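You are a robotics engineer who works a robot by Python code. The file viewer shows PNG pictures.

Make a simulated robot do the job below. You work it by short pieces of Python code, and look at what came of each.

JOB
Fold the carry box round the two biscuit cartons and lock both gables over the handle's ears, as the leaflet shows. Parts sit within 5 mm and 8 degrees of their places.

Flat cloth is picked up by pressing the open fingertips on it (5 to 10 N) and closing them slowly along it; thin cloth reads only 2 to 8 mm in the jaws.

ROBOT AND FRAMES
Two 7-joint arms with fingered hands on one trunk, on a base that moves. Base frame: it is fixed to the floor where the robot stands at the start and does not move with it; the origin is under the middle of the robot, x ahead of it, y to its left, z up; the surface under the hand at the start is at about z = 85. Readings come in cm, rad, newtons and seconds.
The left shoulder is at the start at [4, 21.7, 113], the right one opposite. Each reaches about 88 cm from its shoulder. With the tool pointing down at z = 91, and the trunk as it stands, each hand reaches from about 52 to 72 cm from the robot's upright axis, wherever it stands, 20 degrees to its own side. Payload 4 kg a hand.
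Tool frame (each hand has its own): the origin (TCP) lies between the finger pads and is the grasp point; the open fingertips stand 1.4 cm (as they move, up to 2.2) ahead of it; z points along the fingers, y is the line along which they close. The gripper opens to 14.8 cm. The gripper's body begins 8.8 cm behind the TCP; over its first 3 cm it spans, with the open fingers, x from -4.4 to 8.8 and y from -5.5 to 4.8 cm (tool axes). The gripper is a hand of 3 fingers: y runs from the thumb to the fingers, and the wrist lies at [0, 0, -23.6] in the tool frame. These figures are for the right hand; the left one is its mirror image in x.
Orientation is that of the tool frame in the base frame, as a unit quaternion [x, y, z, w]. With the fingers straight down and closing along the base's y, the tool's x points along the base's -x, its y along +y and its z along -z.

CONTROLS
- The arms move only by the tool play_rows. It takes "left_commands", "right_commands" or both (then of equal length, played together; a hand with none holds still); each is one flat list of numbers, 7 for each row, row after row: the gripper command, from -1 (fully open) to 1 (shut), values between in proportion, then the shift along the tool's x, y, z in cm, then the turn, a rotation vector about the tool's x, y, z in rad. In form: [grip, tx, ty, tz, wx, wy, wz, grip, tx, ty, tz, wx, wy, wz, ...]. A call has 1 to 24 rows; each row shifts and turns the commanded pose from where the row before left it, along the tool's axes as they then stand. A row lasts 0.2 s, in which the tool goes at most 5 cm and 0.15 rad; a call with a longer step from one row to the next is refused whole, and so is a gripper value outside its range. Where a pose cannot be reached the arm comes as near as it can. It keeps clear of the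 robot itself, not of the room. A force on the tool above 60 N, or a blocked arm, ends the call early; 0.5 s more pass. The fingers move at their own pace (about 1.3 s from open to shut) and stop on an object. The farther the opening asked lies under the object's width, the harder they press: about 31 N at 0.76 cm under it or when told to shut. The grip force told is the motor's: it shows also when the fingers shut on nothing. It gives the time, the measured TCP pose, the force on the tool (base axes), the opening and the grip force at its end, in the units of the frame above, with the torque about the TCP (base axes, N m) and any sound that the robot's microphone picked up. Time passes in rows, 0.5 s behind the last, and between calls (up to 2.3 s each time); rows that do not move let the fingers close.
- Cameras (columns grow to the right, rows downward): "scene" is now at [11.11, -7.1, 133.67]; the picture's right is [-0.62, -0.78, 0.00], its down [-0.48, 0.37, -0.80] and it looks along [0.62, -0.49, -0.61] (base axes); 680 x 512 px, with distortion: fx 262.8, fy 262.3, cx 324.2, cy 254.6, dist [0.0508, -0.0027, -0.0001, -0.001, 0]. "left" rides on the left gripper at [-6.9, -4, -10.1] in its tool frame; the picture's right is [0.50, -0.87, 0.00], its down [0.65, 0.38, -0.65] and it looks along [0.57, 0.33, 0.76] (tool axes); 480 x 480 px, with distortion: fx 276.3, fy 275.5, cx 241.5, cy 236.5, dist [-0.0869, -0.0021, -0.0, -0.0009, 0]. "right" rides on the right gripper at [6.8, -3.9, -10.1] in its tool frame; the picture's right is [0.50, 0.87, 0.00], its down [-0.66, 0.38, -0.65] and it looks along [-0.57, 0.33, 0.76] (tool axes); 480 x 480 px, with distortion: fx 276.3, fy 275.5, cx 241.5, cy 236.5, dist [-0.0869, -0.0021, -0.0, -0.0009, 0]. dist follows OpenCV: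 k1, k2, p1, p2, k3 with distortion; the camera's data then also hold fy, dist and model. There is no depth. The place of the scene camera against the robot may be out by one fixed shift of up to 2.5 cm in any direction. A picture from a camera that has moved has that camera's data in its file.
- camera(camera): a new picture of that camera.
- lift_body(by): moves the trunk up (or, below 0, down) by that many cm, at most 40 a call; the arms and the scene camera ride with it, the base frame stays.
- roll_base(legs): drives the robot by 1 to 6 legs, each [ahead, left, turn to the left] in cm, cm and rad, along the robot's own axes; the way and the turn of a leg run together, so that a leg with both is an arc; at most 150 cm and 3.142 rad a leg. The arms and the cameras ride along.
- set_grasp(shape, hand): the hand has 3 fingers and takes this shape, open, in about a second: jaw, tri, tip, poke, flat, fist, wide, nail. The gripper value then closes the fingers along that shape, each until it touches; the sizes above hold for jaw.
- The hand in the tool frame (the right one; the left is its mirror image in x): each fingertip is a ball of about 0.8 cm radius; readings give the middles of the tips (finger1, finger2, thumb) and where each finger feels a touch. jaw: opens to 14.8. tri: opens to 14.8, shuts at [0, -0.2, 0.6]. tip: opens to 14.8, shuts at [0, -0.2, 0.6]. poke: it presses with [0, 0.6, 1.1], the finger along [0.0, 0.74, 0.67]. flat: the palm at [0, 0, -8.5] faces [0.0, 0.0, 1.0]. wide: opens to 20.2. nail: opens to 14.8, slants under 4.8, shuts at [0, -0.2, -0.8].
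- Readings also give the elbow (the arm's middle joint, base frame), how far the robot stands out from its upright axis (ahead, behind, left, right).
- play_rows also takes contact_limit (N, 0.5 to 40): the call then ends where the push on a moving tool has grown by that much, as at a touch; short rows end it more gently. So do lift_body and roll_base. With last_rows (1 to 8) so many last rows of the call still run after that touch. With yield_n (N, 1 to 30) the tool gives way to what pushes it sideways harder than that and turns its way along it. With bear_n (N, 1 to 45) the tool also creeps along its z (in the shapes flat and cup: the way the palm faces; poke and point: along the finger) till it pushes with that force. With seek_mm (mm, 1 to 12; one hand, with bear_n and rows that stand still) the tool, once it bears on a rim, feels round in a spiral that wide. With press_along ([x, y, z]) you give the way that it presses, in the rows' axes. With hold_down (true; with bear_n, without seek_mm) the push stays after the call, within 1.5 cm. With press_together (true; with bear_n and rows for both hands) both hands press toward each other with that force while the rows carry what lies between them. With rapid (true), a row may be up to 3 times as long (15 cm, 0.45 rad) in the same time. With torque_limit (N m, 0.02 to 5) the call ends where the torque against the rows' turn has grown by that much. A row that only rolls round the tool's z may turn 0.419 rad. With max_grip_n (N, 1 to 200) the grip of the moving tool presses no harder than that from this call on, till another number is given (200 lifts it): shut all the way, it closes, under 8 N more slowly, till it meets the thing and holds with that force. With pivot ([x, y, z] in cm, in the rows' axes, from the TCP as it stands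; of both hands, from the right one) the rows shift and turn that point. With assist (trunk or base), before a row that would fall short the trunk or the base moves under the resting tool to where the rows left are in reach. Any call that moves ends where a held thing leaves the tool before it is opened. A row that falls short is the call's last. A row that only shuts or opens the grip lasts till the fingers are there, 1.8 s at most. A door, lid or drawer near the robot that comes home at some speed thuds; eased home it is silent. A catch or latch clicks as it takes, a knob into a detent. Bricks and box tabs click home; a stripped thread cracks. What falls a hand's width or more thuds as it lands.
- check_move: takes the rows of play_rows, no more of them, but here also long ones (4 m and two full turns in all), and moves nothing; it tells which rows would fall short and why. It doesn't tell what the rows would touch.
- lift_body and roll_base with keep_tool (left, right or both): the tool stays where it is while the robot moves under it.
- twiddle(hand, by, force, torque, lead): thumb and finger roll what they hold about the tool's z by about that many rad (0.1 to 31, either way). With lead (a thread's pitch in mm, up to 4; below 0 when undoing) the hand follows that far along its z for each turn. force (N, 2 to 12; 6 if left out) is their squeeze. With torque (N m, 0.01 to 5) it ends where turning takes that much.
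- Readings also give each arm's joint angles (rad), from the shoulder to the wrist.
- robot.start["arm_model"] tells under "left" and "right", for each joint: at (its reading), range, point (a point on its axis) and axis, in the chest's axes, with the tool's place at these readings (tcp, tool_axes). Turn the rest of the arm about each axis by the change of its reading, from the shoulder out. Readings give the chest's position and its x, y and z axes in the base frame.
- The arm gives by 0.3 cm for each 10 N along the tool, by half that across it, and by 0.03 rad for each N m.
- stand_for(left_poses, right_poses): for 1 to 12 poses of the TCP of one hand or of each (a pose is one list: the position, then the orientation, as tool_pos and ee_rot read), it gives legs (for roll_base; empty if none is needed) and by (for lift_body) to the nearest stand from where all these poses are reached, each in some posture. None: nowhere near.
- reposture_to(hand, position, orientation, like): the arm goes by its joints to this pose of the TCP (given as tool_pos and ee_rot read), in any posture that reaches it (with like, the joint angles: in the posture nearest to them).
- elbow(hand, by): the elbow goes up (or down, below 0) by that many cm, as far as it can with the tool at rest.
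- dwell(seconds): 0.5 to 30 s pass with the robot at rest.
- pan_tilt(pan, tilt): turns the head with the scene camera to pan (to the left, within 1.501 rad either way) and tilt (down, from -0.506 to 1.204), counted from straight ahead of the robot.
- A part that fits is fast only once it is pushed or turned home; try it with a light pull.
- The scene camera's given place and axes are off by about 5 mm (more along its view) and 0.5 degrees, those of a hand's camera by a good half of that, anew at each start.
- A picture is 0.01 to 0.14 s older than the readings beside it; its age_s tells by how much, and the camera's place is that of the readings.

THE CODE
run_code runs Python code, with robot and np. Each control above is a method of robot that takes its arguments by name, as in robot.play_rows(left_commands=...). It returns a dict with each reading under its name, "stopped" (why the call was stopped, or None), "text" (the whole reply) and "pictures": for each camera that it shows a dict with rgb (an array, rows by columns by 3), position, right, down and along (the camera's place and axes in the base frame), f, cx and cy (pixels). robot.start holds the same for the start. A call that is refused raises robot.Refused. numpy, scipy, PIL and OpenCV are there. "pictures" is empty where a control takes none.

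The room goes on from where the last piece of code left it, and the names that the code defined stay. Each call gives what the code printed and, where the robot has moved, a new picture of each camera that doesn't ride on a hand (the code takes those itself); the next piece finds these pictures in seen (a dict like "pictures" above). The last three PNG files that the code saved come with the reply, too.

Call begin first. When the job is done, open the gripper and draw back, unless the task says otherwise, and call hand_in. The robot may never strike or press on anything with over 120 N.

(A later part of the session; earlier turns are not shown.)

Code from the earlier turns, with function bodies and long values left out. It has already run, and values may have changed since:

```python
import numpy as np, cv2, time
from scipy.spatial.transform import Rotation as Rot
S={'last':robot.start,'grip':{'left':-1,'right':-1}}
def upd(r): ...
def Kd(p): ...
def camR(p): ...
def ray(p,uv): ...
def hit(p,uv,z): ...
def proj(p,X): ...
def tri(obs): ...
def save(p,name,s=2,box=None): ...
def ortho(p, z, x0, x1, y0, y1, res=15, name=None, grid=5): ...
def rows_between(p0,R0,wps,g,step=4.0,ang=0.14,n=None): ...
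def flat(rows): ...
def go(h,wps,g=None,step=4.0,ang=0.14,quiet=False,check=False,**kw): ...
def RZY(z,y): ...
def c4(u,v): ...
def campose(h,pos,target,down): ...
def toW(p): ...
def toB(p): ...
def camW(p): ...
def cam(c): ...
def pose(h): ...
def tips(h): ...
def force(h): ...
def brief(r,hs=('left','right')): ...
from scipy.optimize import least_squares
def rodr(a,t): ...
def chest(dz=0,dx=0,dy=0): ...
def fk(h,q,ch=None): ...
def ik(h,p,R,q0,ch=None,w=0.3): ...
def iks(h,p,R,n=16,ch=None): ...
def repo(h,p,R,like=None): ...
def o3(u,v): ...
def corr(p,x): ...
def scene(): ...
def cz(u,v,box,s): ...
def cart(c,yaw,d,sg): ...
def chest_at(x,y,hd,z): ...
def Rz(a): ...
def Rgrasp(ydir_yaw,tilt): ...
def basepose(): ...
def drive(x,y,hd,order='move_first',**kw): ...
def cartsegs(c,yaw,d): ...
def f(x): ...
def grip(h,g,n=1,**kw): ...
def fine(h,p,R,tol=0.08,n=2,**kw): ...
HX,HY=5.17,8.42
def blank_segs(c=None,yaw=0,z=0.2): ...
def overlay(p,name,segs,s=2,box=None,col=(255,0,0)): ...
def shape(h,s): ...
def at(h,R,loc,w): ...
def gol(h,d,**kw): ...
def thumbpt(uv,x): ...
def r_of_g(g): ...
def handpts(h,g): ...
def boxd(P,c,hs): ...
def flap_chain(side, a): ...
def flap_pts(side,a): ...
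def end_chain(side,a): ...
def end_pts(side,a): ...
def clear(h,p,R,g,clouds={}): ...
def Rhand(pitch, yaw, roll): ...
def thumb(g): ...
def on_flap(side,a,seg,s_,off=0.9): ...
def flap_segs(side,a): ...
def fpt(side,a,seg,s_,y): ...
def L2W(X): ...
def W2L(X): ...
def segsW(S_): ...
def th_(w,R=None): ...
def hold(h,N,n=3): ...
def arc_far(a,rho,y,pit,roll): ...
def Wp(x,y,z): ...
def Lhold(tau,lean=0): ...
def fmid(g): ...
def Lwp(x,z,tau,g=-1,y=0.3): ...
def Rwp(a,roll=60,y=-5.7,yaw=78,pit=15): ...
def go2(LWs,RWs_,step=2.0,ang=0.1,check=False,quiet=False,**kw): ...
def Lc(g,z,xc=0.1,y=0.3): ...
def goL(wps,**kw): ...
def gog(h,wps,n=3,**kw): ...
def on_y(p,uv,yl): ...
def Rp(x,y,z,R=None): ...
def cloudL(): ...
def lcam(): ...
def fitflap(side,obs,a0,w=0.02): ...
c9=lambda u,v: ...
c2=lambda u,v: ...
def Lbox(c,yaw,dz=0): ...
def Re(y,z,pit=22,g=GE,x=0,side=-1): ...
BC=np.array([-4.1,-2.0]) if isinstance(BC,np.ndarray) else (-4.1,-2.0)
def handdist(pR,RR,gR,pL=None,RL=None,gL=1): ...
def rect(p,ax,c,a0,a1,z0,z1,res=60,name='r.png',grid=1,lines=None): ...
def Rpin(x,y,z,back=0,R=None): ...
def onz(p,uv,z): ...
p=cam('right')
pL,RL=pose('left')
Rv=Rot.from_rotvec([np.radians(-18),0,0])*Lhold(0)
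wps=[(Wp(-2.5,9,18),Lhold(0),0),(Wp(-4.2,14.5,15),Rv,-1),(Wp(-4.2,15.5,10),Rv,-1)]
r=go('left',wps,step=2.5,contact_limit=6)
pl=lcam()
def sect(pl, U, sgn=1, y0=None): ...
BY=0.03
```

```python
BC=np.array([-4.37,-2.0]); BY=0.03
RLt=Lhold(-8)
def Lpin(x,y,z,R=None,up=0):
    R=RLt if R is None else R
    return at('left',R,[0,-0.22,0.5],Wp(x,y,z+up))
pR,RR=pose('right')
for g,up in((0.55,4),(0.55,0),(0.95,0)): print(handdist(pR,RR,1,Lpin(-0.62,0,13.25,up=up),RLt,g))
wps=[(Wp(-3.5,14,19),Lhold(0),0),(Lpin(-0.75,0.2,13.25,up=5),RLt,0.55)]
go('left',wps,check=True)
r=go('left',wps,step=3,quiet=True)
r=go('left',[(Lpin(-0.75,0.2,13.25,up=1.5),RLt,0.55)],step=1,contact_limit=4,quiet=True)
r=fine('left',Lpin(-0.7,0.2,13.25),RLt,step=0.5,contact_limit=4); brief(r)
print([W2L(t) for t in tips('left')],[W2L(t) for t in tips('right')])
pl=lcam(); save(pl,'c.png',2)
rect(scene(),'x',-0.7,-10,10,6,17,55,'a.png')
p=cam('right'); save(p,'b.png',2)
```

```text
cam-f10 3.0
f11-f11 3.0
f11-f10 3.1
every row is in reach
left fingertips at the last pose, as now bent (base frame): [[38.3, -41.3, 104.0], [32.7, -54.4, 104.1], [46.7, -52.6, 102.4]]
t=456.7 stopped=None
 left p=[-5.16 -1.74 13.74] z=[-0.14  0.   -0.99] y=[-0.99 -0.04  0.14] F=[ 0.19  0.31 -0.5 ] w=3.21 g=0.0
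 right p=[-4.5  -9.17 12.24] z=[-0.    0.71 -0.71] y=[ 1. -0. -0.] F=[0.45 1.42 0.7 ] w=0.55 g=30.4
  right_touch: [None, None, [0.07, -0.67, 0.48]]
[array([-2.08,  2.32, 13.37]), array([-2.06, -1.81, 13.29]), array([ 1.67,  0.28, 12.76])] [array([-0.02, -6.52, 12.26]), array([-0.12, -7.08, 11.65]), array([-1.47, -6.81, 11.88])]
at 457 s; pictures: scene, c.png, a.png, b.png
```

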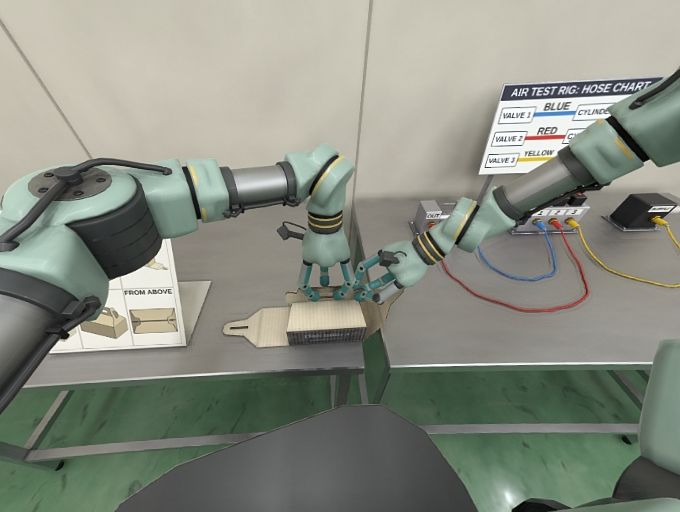

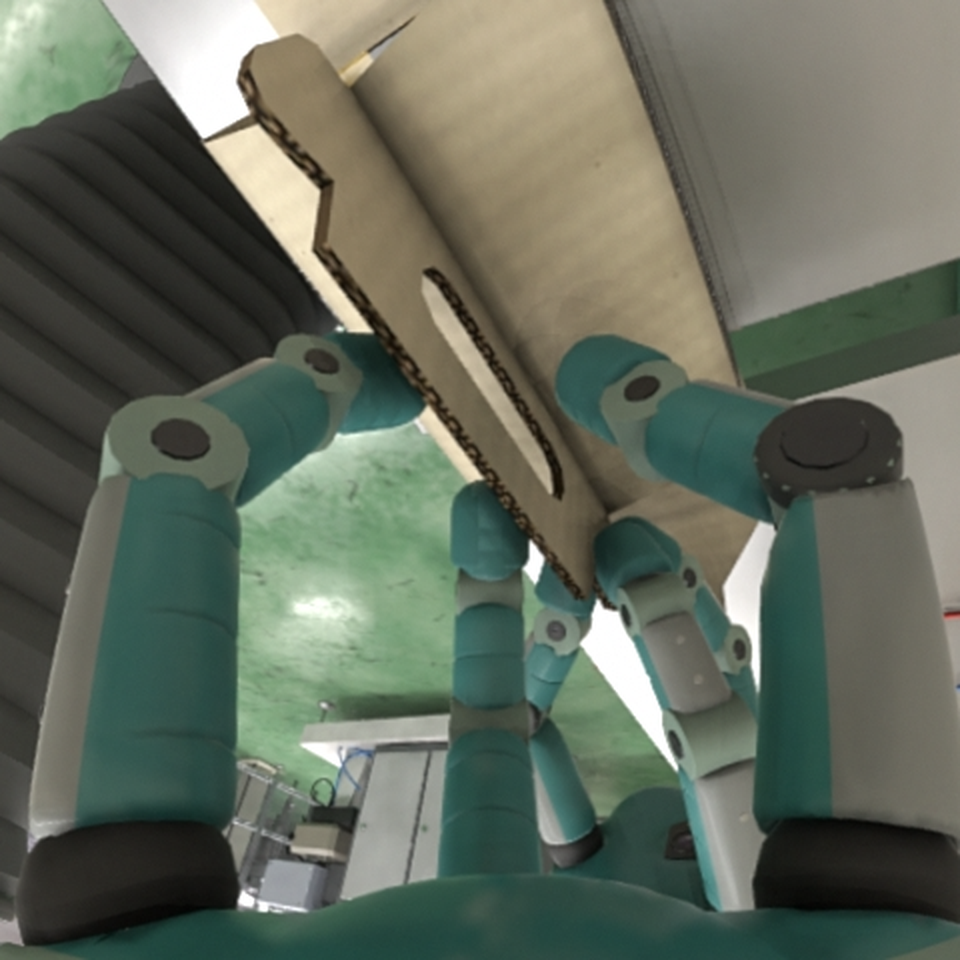

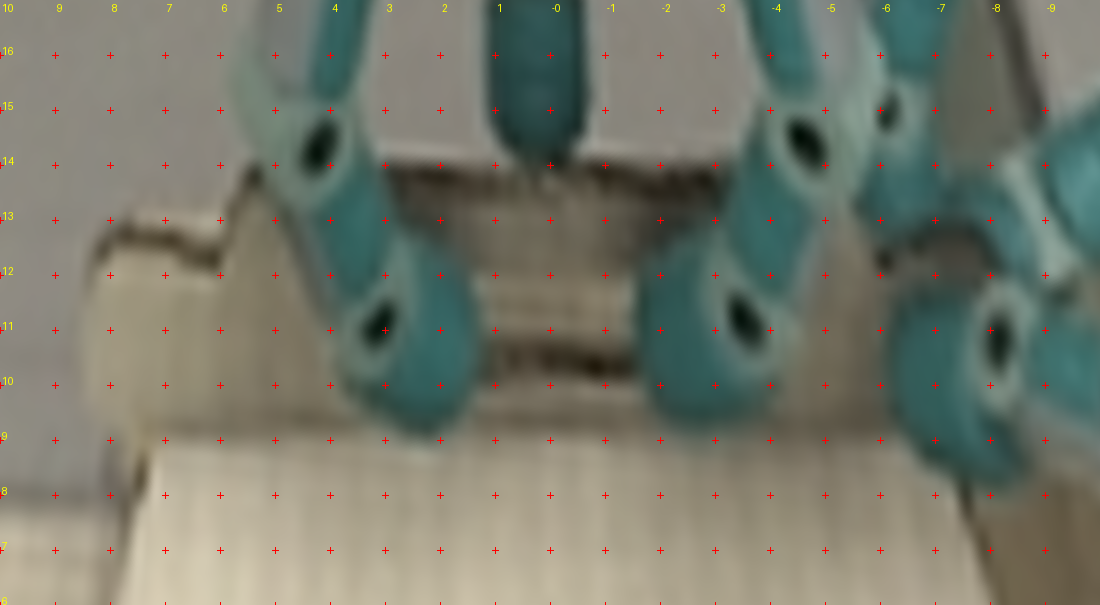

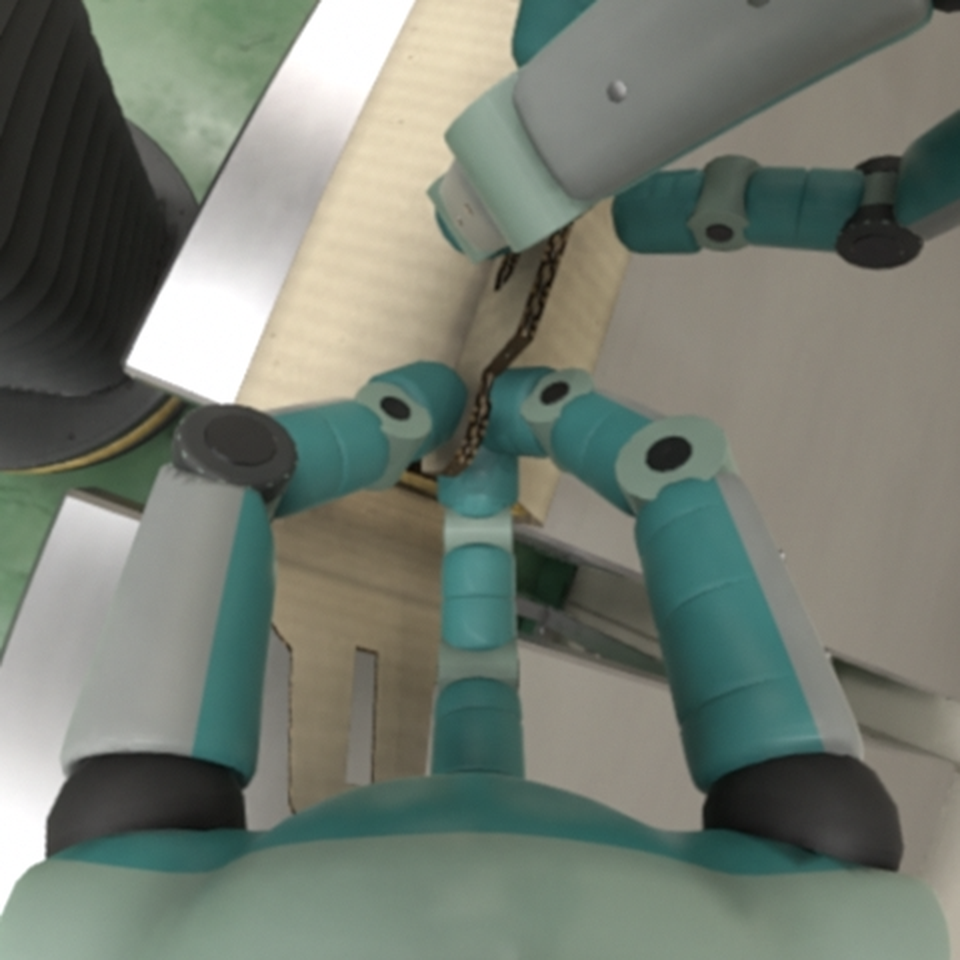

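```python
def fith(pl,obs):
    def pts(q):
        x,y,z,yaw,lean=q
        P=np.array([[0,a,b] for (a,b),_ in obs],float)
        return Rz(BY).apply((Rz(yaw)*Rot.from_rotvec([0,lean,0])).apply(P-[0,0,4.47])+[x,y,z])+[BC[0],BC[1],0]
    s=least_squares(lambda q:np.r_[(proj(pl,pts(q))-np.array([u for _,u in obs])).ravel(),3*q[4]],[0,0,14,0,0]); print('top centre',s.x[:3],'yaw',s.x[3],'lean(far+)',np.degrees(s.x[4]),'res',np.abs(s.fun).max()); return s.x
h=lambda u,v:np.array([u,v])/2-0.25
fith(pl,[((5.4,4.47),h(325,248)),((-5.4,4.47),h(588,597)),((6.0,3.1),h(332,184)),((7.3,0.1),h(347,86)),((-7.3,0.1),h(608,512))])
rect(pl,'x',-0.5,-10,10,7,17,55,'c.png')
```

```text
top centre [-0.63 -0.07 14.1 ] yaw 0.008974605655689706 lean(far+) -2.1895798595909146 res 1.882164042066961
at 457 s; pictures: c.png
```

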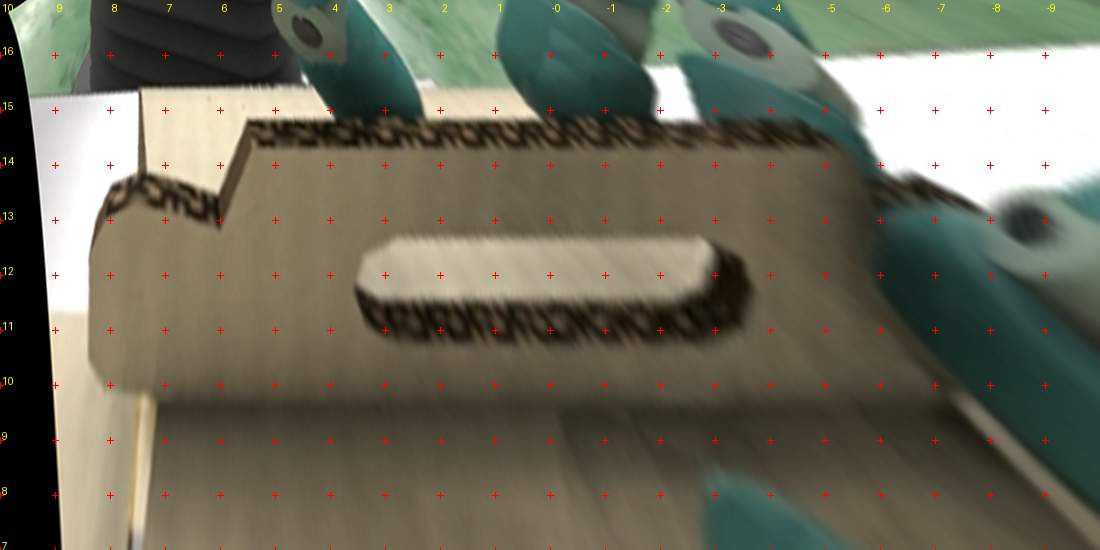

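```python
r=go('left',[(Lpin(-0.8,0.1,13.38),RLt,0.55)],step=0.5,quiet=True); print(pose('left')[0],Lpin(-0.8,0.1,13.38))
r=grip('left',1,n=1,max_grip_n=6); r=grip('left',1,n=3,max_grip_n=6); brief(r)
r=grip('left',1,n=4,max_grip_n=200); r=upd(robot.dwell(seconds=0.5)); brief(r)
print([W2L(t) for t in tips('left')],[W2L(t) for t in tips('right')])
pl=lcam(); save(pl,'c.png',2)
rect(scene(),'x',-0.7,-10,10,6,17,55,'a.png')
```

```text
[-5.38 -1.95 13.83] [-5.32 -1.93 13.91]
t=459.6 stopped=None
 left p=[-5.37 -1.94 13.8 ] z=[-0.14 -0.01 -0.99] y=[-0.99 -0.03  0.14] F=[ 0.36 -0.06  0.8 ] w=0.22 g=6.1
 right p=[-4.5  -9.17 12.26] z=[-0.    0.71 -0.71] y=[ 1. -0. -0.] F=[-0.61 -0.83  2.9 ] w=0.55 g=31.5
  left_mean force: [0.13, 0.11, 0.05]
  left_touch: [[-0.48, 0.14, 0.49], [0.45, 0.13, 0.54], [-0.01, -0.46, 0.74]]
  right_mean force: [-0.21, 0.35, 2.47]
  right_touch: [None, None, [0.04, -0.69, 0.52]]
t=461.5 stopped=None
 left p=[-5.43 -1.96 13.8 ] z=[-0.14 -0.01 -0.99] y=[-0.99 -0.03  0.14] F=[ 1.56  1.15 -0.9 ] w=0.23 g=30.8
 right p=[-4.44 -9.18 12.2 ] z=[-0.    0.71 -0.71] y=[ 1.    0.   -0.01] F=[-1.72 -1.77  4.9 ] w=0.55 g=31.0
  left_mean force: [1.15, 0.33, -0.08]
  left_touch: [None, None, [0.03, -0.38, 0.58]]
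  right_mean force: [-1.2, -0.93, 3.88]
  right_touch: [None, None, [-0.01, -0.64, 0.5]]
[array([-1.61,  0.57, 13.36]), array([-1.67, -0.46, 13.36]), array([-0.25,  0.07, 13.19])] [array([ 0.03, -6.53, 12.22]), array([-0.07, -7.09, 11.61]), array([-1.42, -6.82, 11.85])]
at 462 s; pictures: scene, c.png, a.png
```

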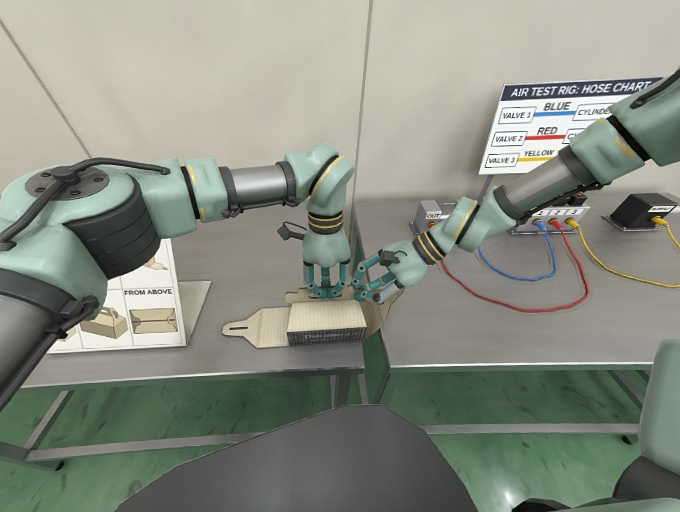

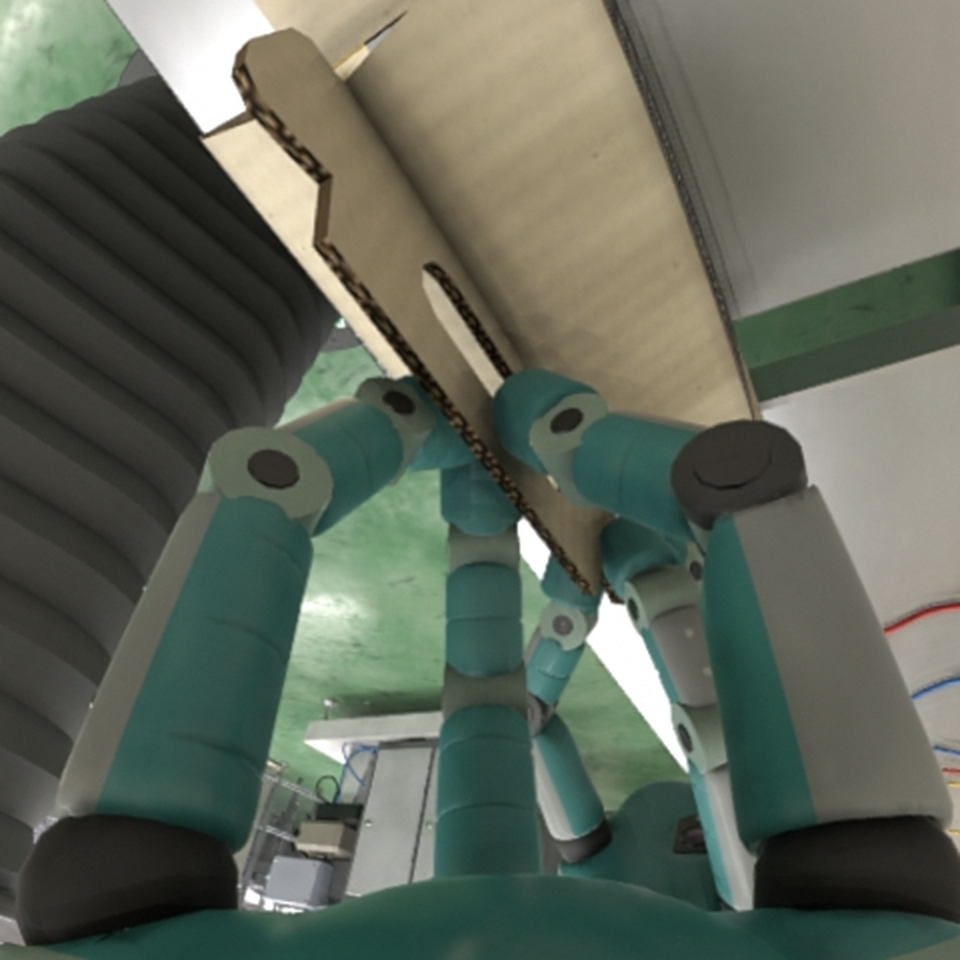

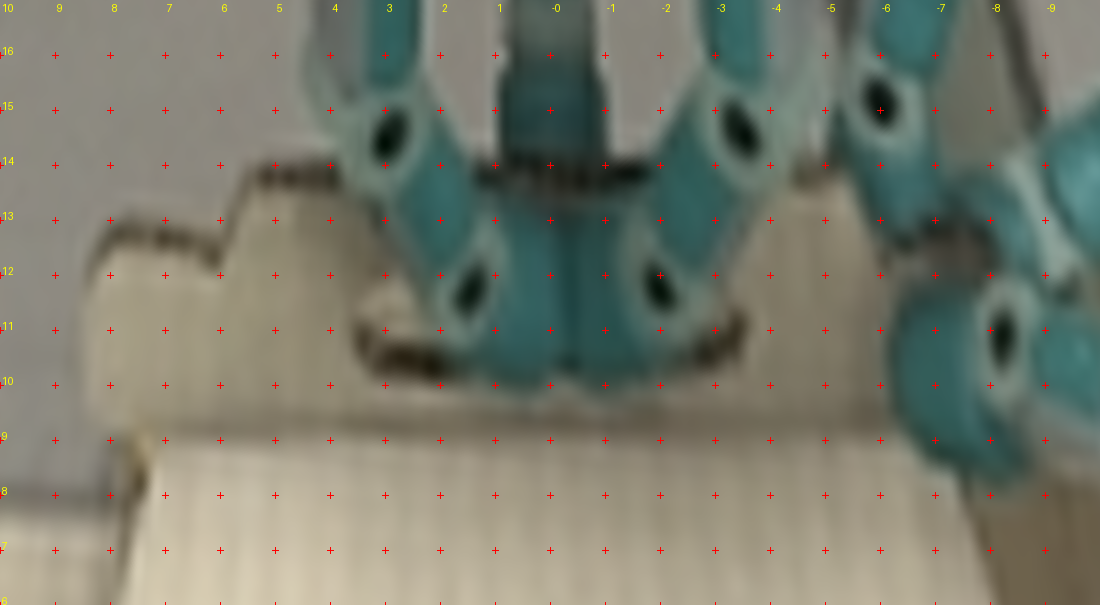

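```python
r=grip('right',0.55,n=3)
pR,RR=pose('right'); zt=RR.apply([0,0,1])
r=go('right',[(pR-zt*4+[0,0,0.5],RR),(Wp(-1,-18,24),RR)],step=1.5,contact_limit=5,quiet=True)
r=upd(robot.dwell(seconds=0.5)); brief(r)
pl=lcam(); save(pl,'c.png',2)
pa=Wp(-1,-19,25)
r=go('right',[(pa,Rhand(45,90,0),0),(pa,Rhand(45,90,-90),-0.6),(Wp(-3.9,-13.5,18.0),Rz(BY)*Rhand(45,90,-90),-0.6)],step=3)
p=cam('right'); print(W2L(p['position'])); rect(p,'y',-7.3,-7,7,4,18,65,'a.png')
```

```text
t=471.4 stopped=None
 left p=[-5.38 -2.02 13.92] z=[-0.14 -0.01 -0.99] y=[-0.99 -0.03  0.14] F=[ 0.7  -0.56  0.8 ] w=0.24 g=30.2
 right p=[ -4.71 -19.82  23.86] z=[-0.    0.71 -0.71] y=[ 1. -0. -0.] F=[-0.13  0.05  0.3 ] w=3.34 g=0.0
  left_mean force: [0.26, -0.38, 0.33]
  left_touch: [None, None, [0.01, -0.42, 0.6]]
  right_mean force: [0.05, -0.08, 0.01]
t=477.9 stopped=None
 right p=[ -7.99 -15.87  18.1 ] z=[-0.03  0.71 -0.71] y=[-1.   -0.03  0.  ] F=[ 0.26 -0.1  -0.2 ] w=11.75 g=0.0
  left_touch: [None, None, [0.04, -0.41, 0.59]]
[ -0.07 -25.83  20.51]
at 478 s; pictures: scene, c.png, a.png
```

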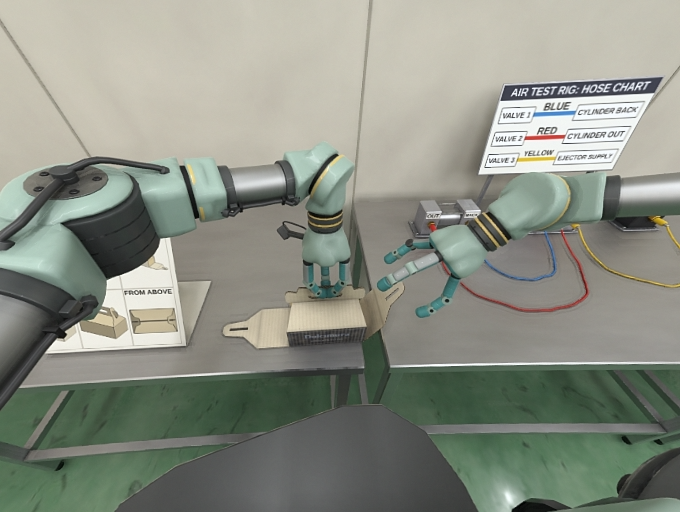

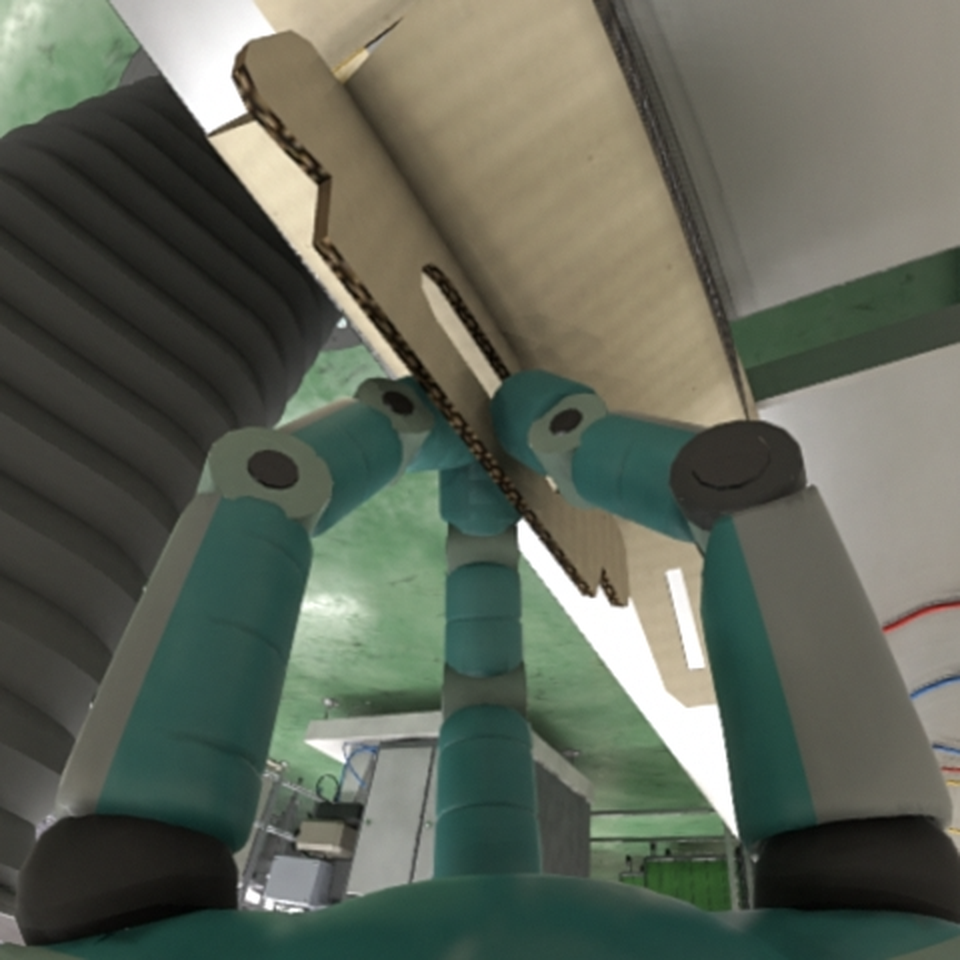

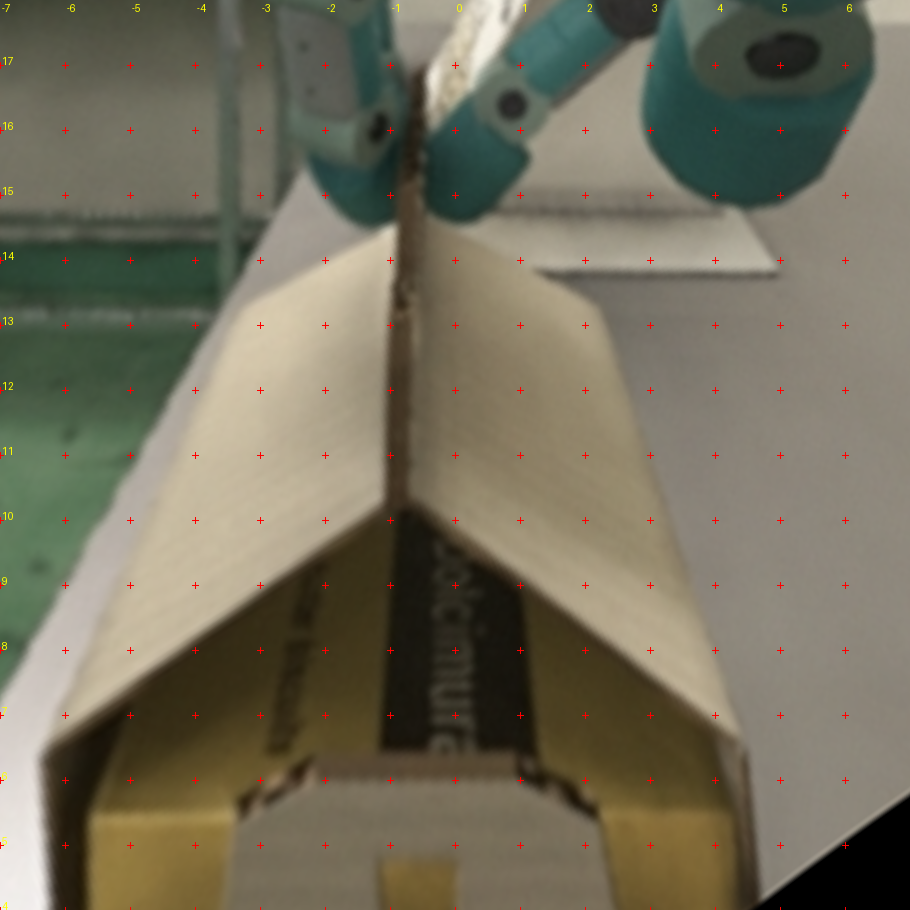

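```python
r=go('right',[(np.array([-8,-26,22.]),Rhand(35,90,-50),-0.3),(np.array([-4.5,-36,16.]),Rhand(22,90,0),-0.3)],step=3)
pL,RL=pose('left')
LROT2=Rz(-BY)*RL; LOFF2=Rz(-BY).apply(pL-[BC[0],BC[1],0]); print(LOFF2)
def Lb(c,yaw,dz=0): return (Rz(yaw).apply([LOFF2[0],LOFF2[1],0])+[c[0],c[1],LOFF2[2]+dz],Rz(yaw)*LROT2,1)
print(S['last']['left_joint angles'],[ (k,v) for k,v in S['last'].items() if 'allow' in k])
for sg in(1,-1):
    wps=[Lb(BC,BY,3.5)]+[Lb(BC,BY+sg*a,3.5) for a in np.linspace(0,np.pi,5)[1:]]
    print(sg); go('left',wps,check=True,ang=0.4,step=4)
```

```text
t=481.0 stopped=None
 right p=[ -4.33 -35.93  15.92] z=[ 0.    0.93 -0.37] y=[-0.    0.37  0.93] F=[ 0.27  0.12 -0.3 ] w=9.65 g=0.2
  left_touch: [None, None, [-0.05, -0.39, 0.6]]
[-1.01  0.   13.95]
[1.646, -0.18, -1.707, 1.199, -1.894, 1.827, 0.55] [("right joints allow a turn about the tool's z of", [2.269, -3.84])]
1
left hand would fall short: row 8, 9 (row 8: joint 5, 7 at its end (1 is at the shoulder); short by 0.1 cm and 0.07 rad; another posture of the arm reaches the last pose; with assist the robot looks for a place from which the rows are in reach)
left fingertips at the last pose, as now bent (base frame): [[41.5, -51.1, 101.9], [41.9, -50.1, 101.9], [40.5, -50.1, 101.8]]
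-1
every row is in reach
left fingertips at the last pose, as now bent (base frame): [[41.5, -51.1, 101.9], [41.9, -50.1, 101.9], [40.5, -50.1, 101.7]]
at 481 s; pictures: scene
```

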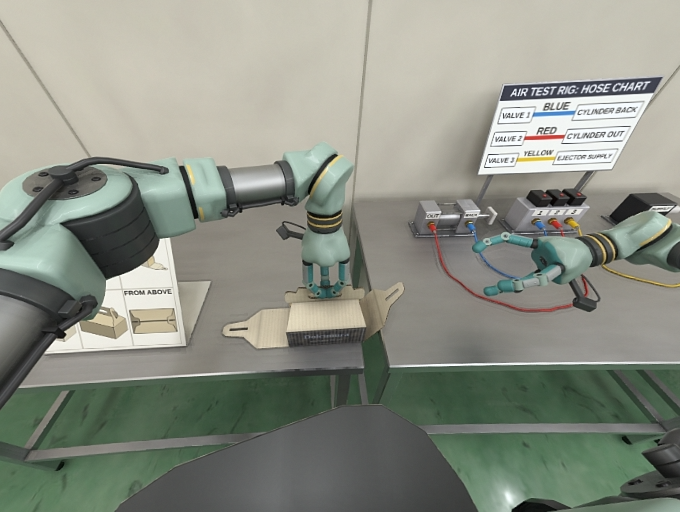

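```python
pl0=lcam()
r=go('left',[Lb(BC,BY,1.8)],step=0.3,quiet=True); r=upd(robot.dwell(seconds=0.7)); brief(r,('left',))
pl=lcam(); save(pl,'c.png',2)
save(scene(),'a.png',5,(200,220,440,400))
p=cam('right'); save(p,'b.png',2)
```

```text
t=484.0 stopped=None
 left p=[-5.37 -1.86 15.65] z=[-0.14 -0.01 -0.99] y=[-0.99 -0.03  0.14] F=[ 0.22 -0.01 -2.2 ] w=0.24 g=30.8
  left_mean force: [-0.05, 0.06, -2.14]
  left_touch: [None, None, [0.03, -0.47, 0.57]]
  right_mean force: [0.27, 0.0, -0.08]
at 484 s; pictures: scene, c.png, a.png, b.png
```

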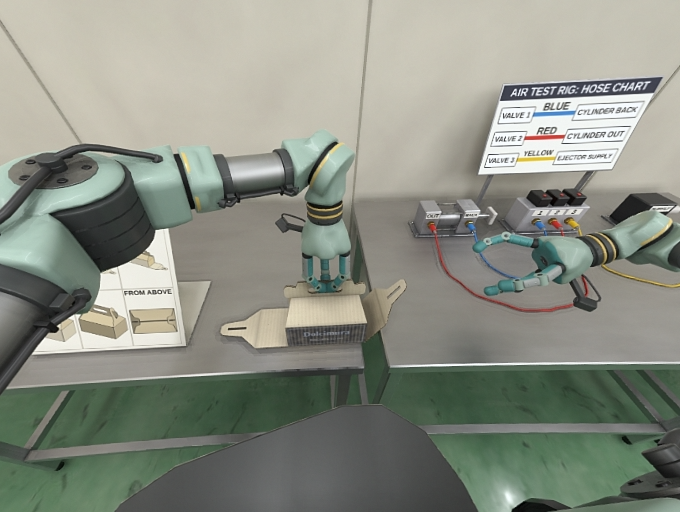

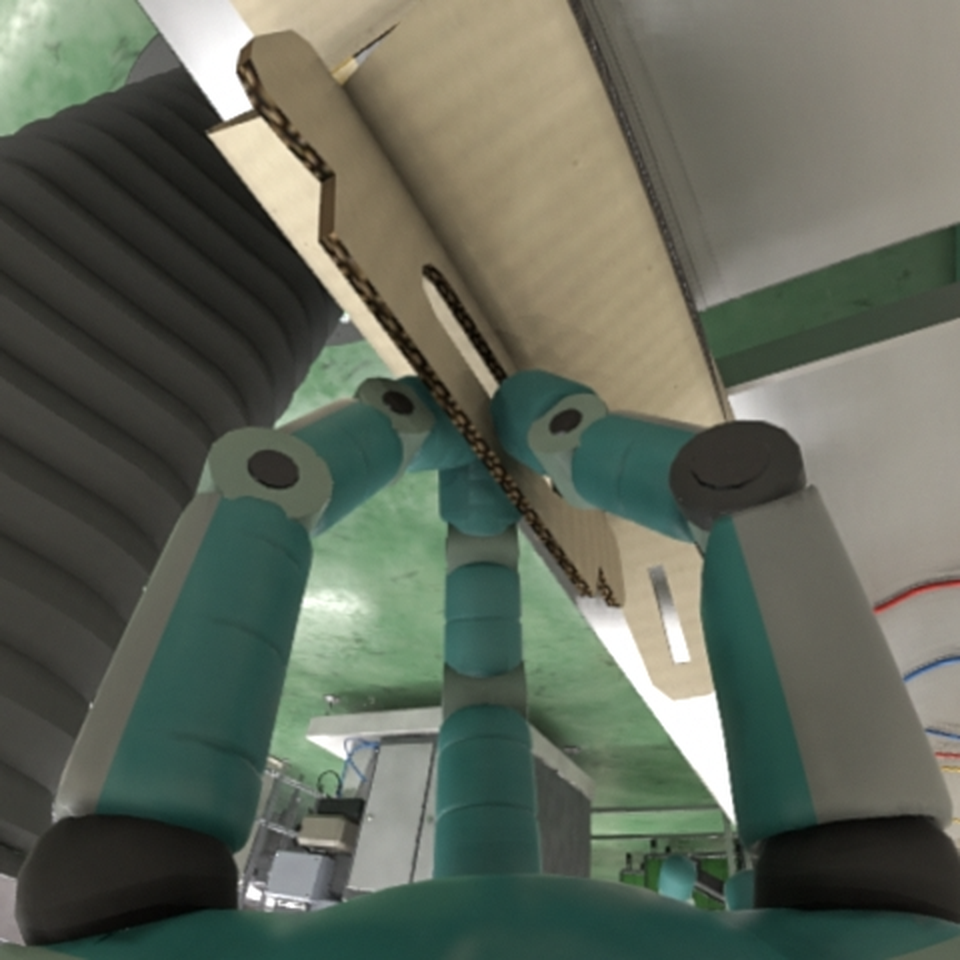

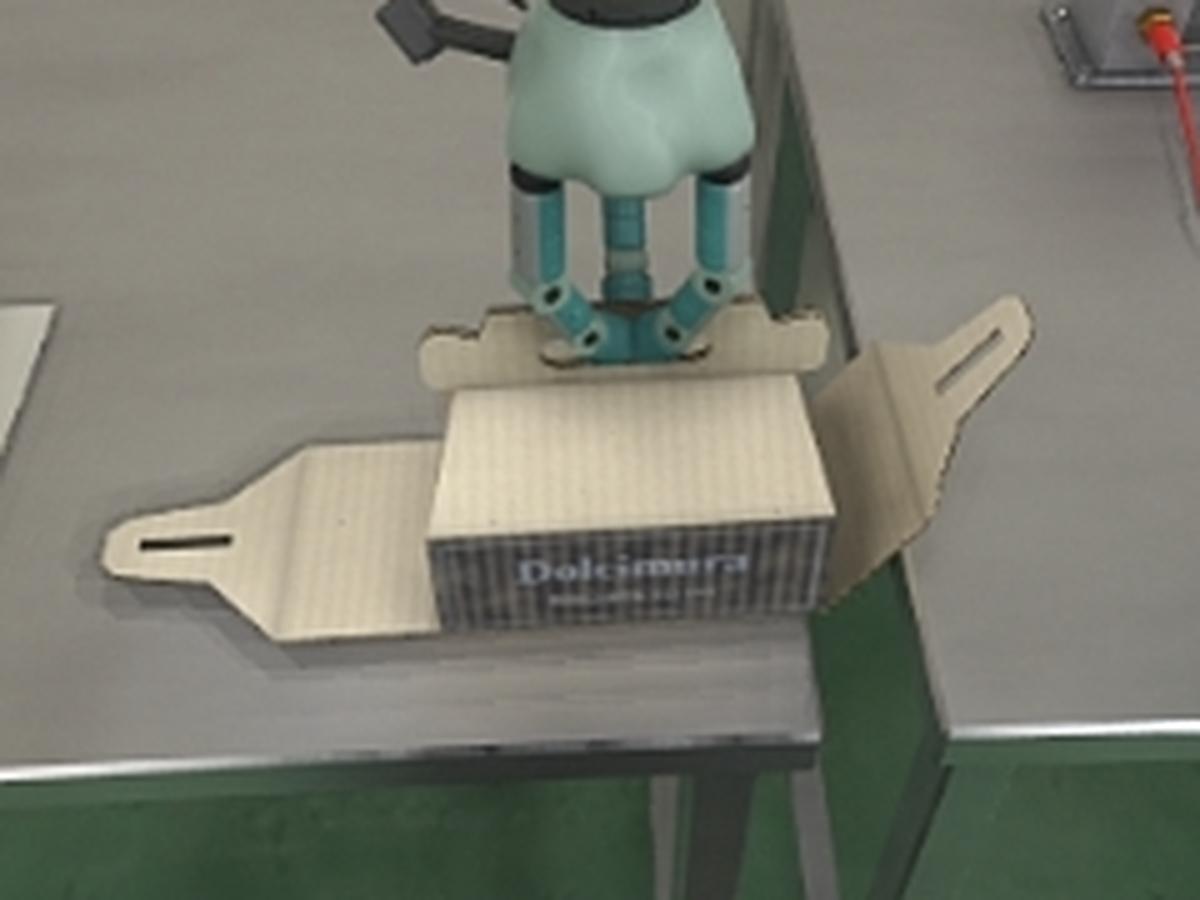

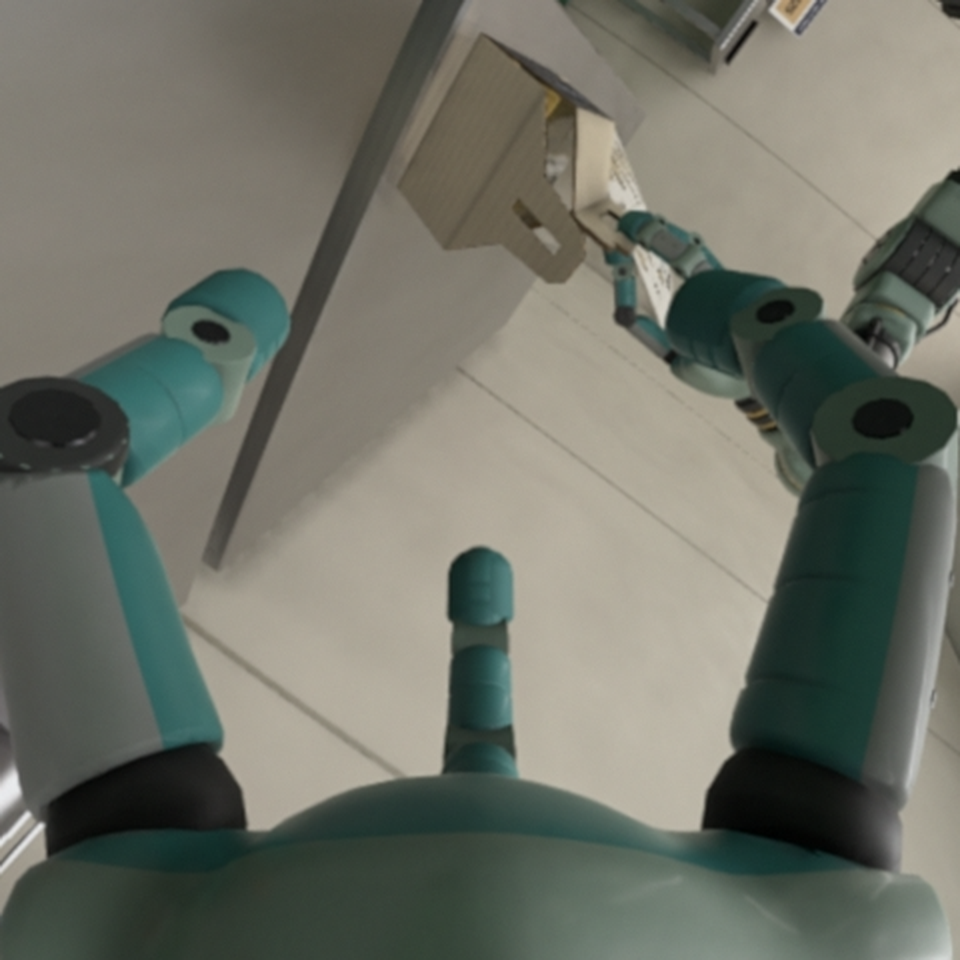

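```python
C2=np.array([-4.4,-1.5])
wps=[Lb(BC,BY,3.2)]+[Lb(BC+(C2-BC)*t,BY-(np.pi/2+BY)*t,3.2) for t in np.linspace(0,1,5)[1:]]
r=go('left',wps,step=0.5,ang=0.07)
save(scene(),'a.png',3,(160,150,520,420))
pl=lcam(); save(pl,'c.png',2)
```

```text
t=490.3 stopped=None
 left p=[-4.39 -0.68 17.17] z=[-0.    0.14 -0.99] y=[-0.    0.99  0.14] F=[-0.31  0.19 -2.2 ] w=0.24 g=31.2
  left_touch: [None, None, [0.02, -0.29, 0.59]]
at 490 s; pictures: scene, a.png, c.png
```

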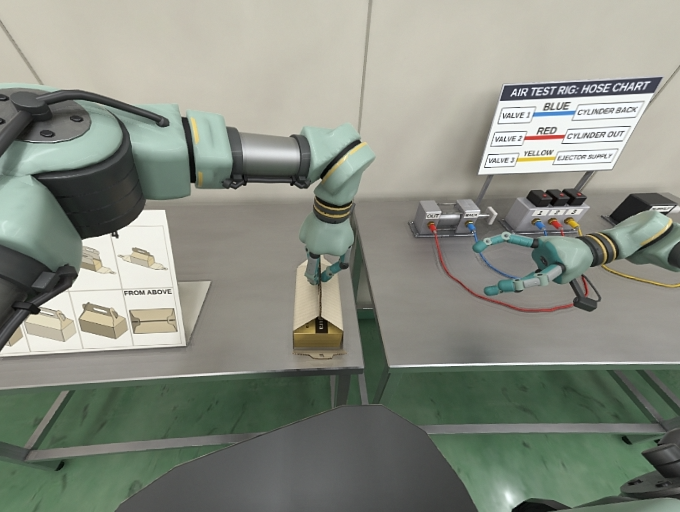

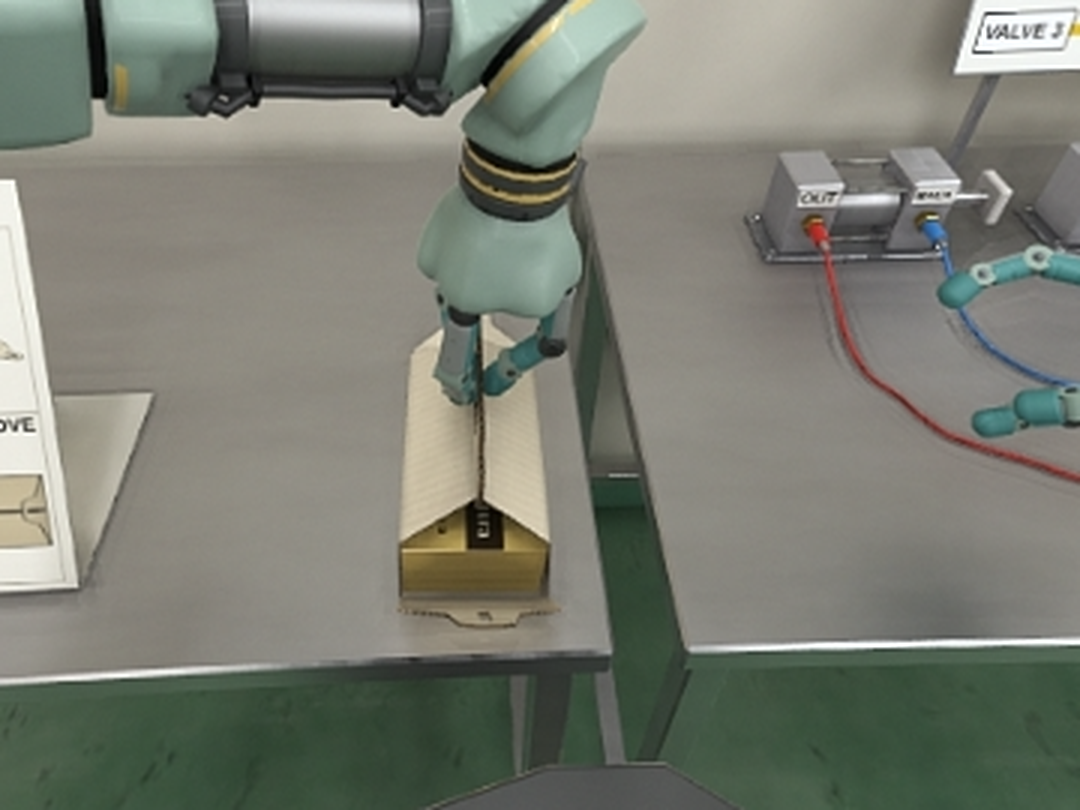

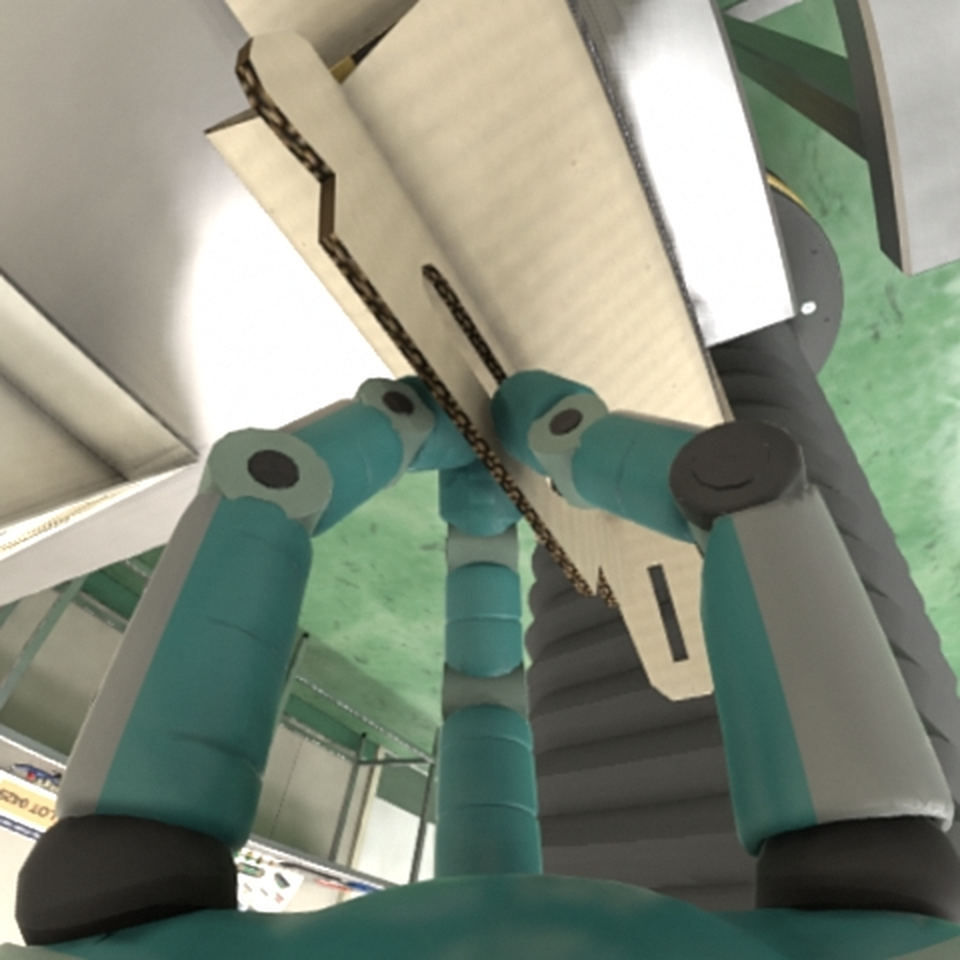

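```python
wps=[Lb(C2,-np.pi/2-np.pi/2*t,3.2+0.8*t) for t in np.linspace(0,1,5)[1:]]
r=go('left',wps,step=0.5,ang=0.07)
BC=C2.copy(); BY=0.0
print(S['last']['left_joint angles'])
save(scene(),'a.png',4,(200,200,520,420))
p=cam('right'); save(p,'b.png',2)
# path check for the right thumb under the flap
def flapcloud(a,z0):
    E_=end_pts(-1,[a,a]); E_[:,2]+=z0; return E_
def thumbat(a,rho,z0): a=np.radians(a); return -8.55-rho*np.cos(a)-0.9*np.sin(a), z0+0.1+rho*np.sin(a)-0.9*np.cos(a)
pL,RL=pose('left')
for a,rho,z0 in((0,12.5,3.6),(10,12,3.6),(20,11,3),(35,9.5,2),(50,8,0),(70,6.5,0),(90,6.1,0)):
    y,z=thumbat(a,rho,z0); w=Re(y,z)
    print(a,round(y,1),round(z,1),handdist(w[0],w[1],w[2],pL-[0,0,4-z0],RL),clear('right',w[0],w[1],w[2],{'E':flapcloud(a,z0)}))
```

```text
t=495.6 stopped=None
 left p=[-3.47 -1.48 17.97] z=[ 0.14  0.01 -0.99] y=[ 0.99 -0.01  0.14] F=[-0.19 -0.31 -2.  ] w=0.24 g=30.9
  left_touch: [None, None, [0.06, -0.39, 0.6]]
[1.871, -0.14, -1.854, 1.442, -1.803, 1.503, -2.311]
0 -21.0 2.8 f22-f20 16.2  | T2 th2 2.0 | E th1 -0.6
10 -20.5 4.9 f22-f20 14.6  | E th1 -0.2
20 -19.2 6.0 f22-f20 12.5  | E th2 0.1
35 -16.8 6.8 f22-f20 9.7  | E th2 0.0
50 -14.4 5.6 f22-f20 7.2  | E th2 0.0
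70 -11.6 5.9 f22-f20 4.9  | E th2 0.0
90 -9.5 6.2 f22-f21 3.3  | cart th2 0.8 | E th2 0.0
at 496 s; pictures: scene, a.png, b.png
```

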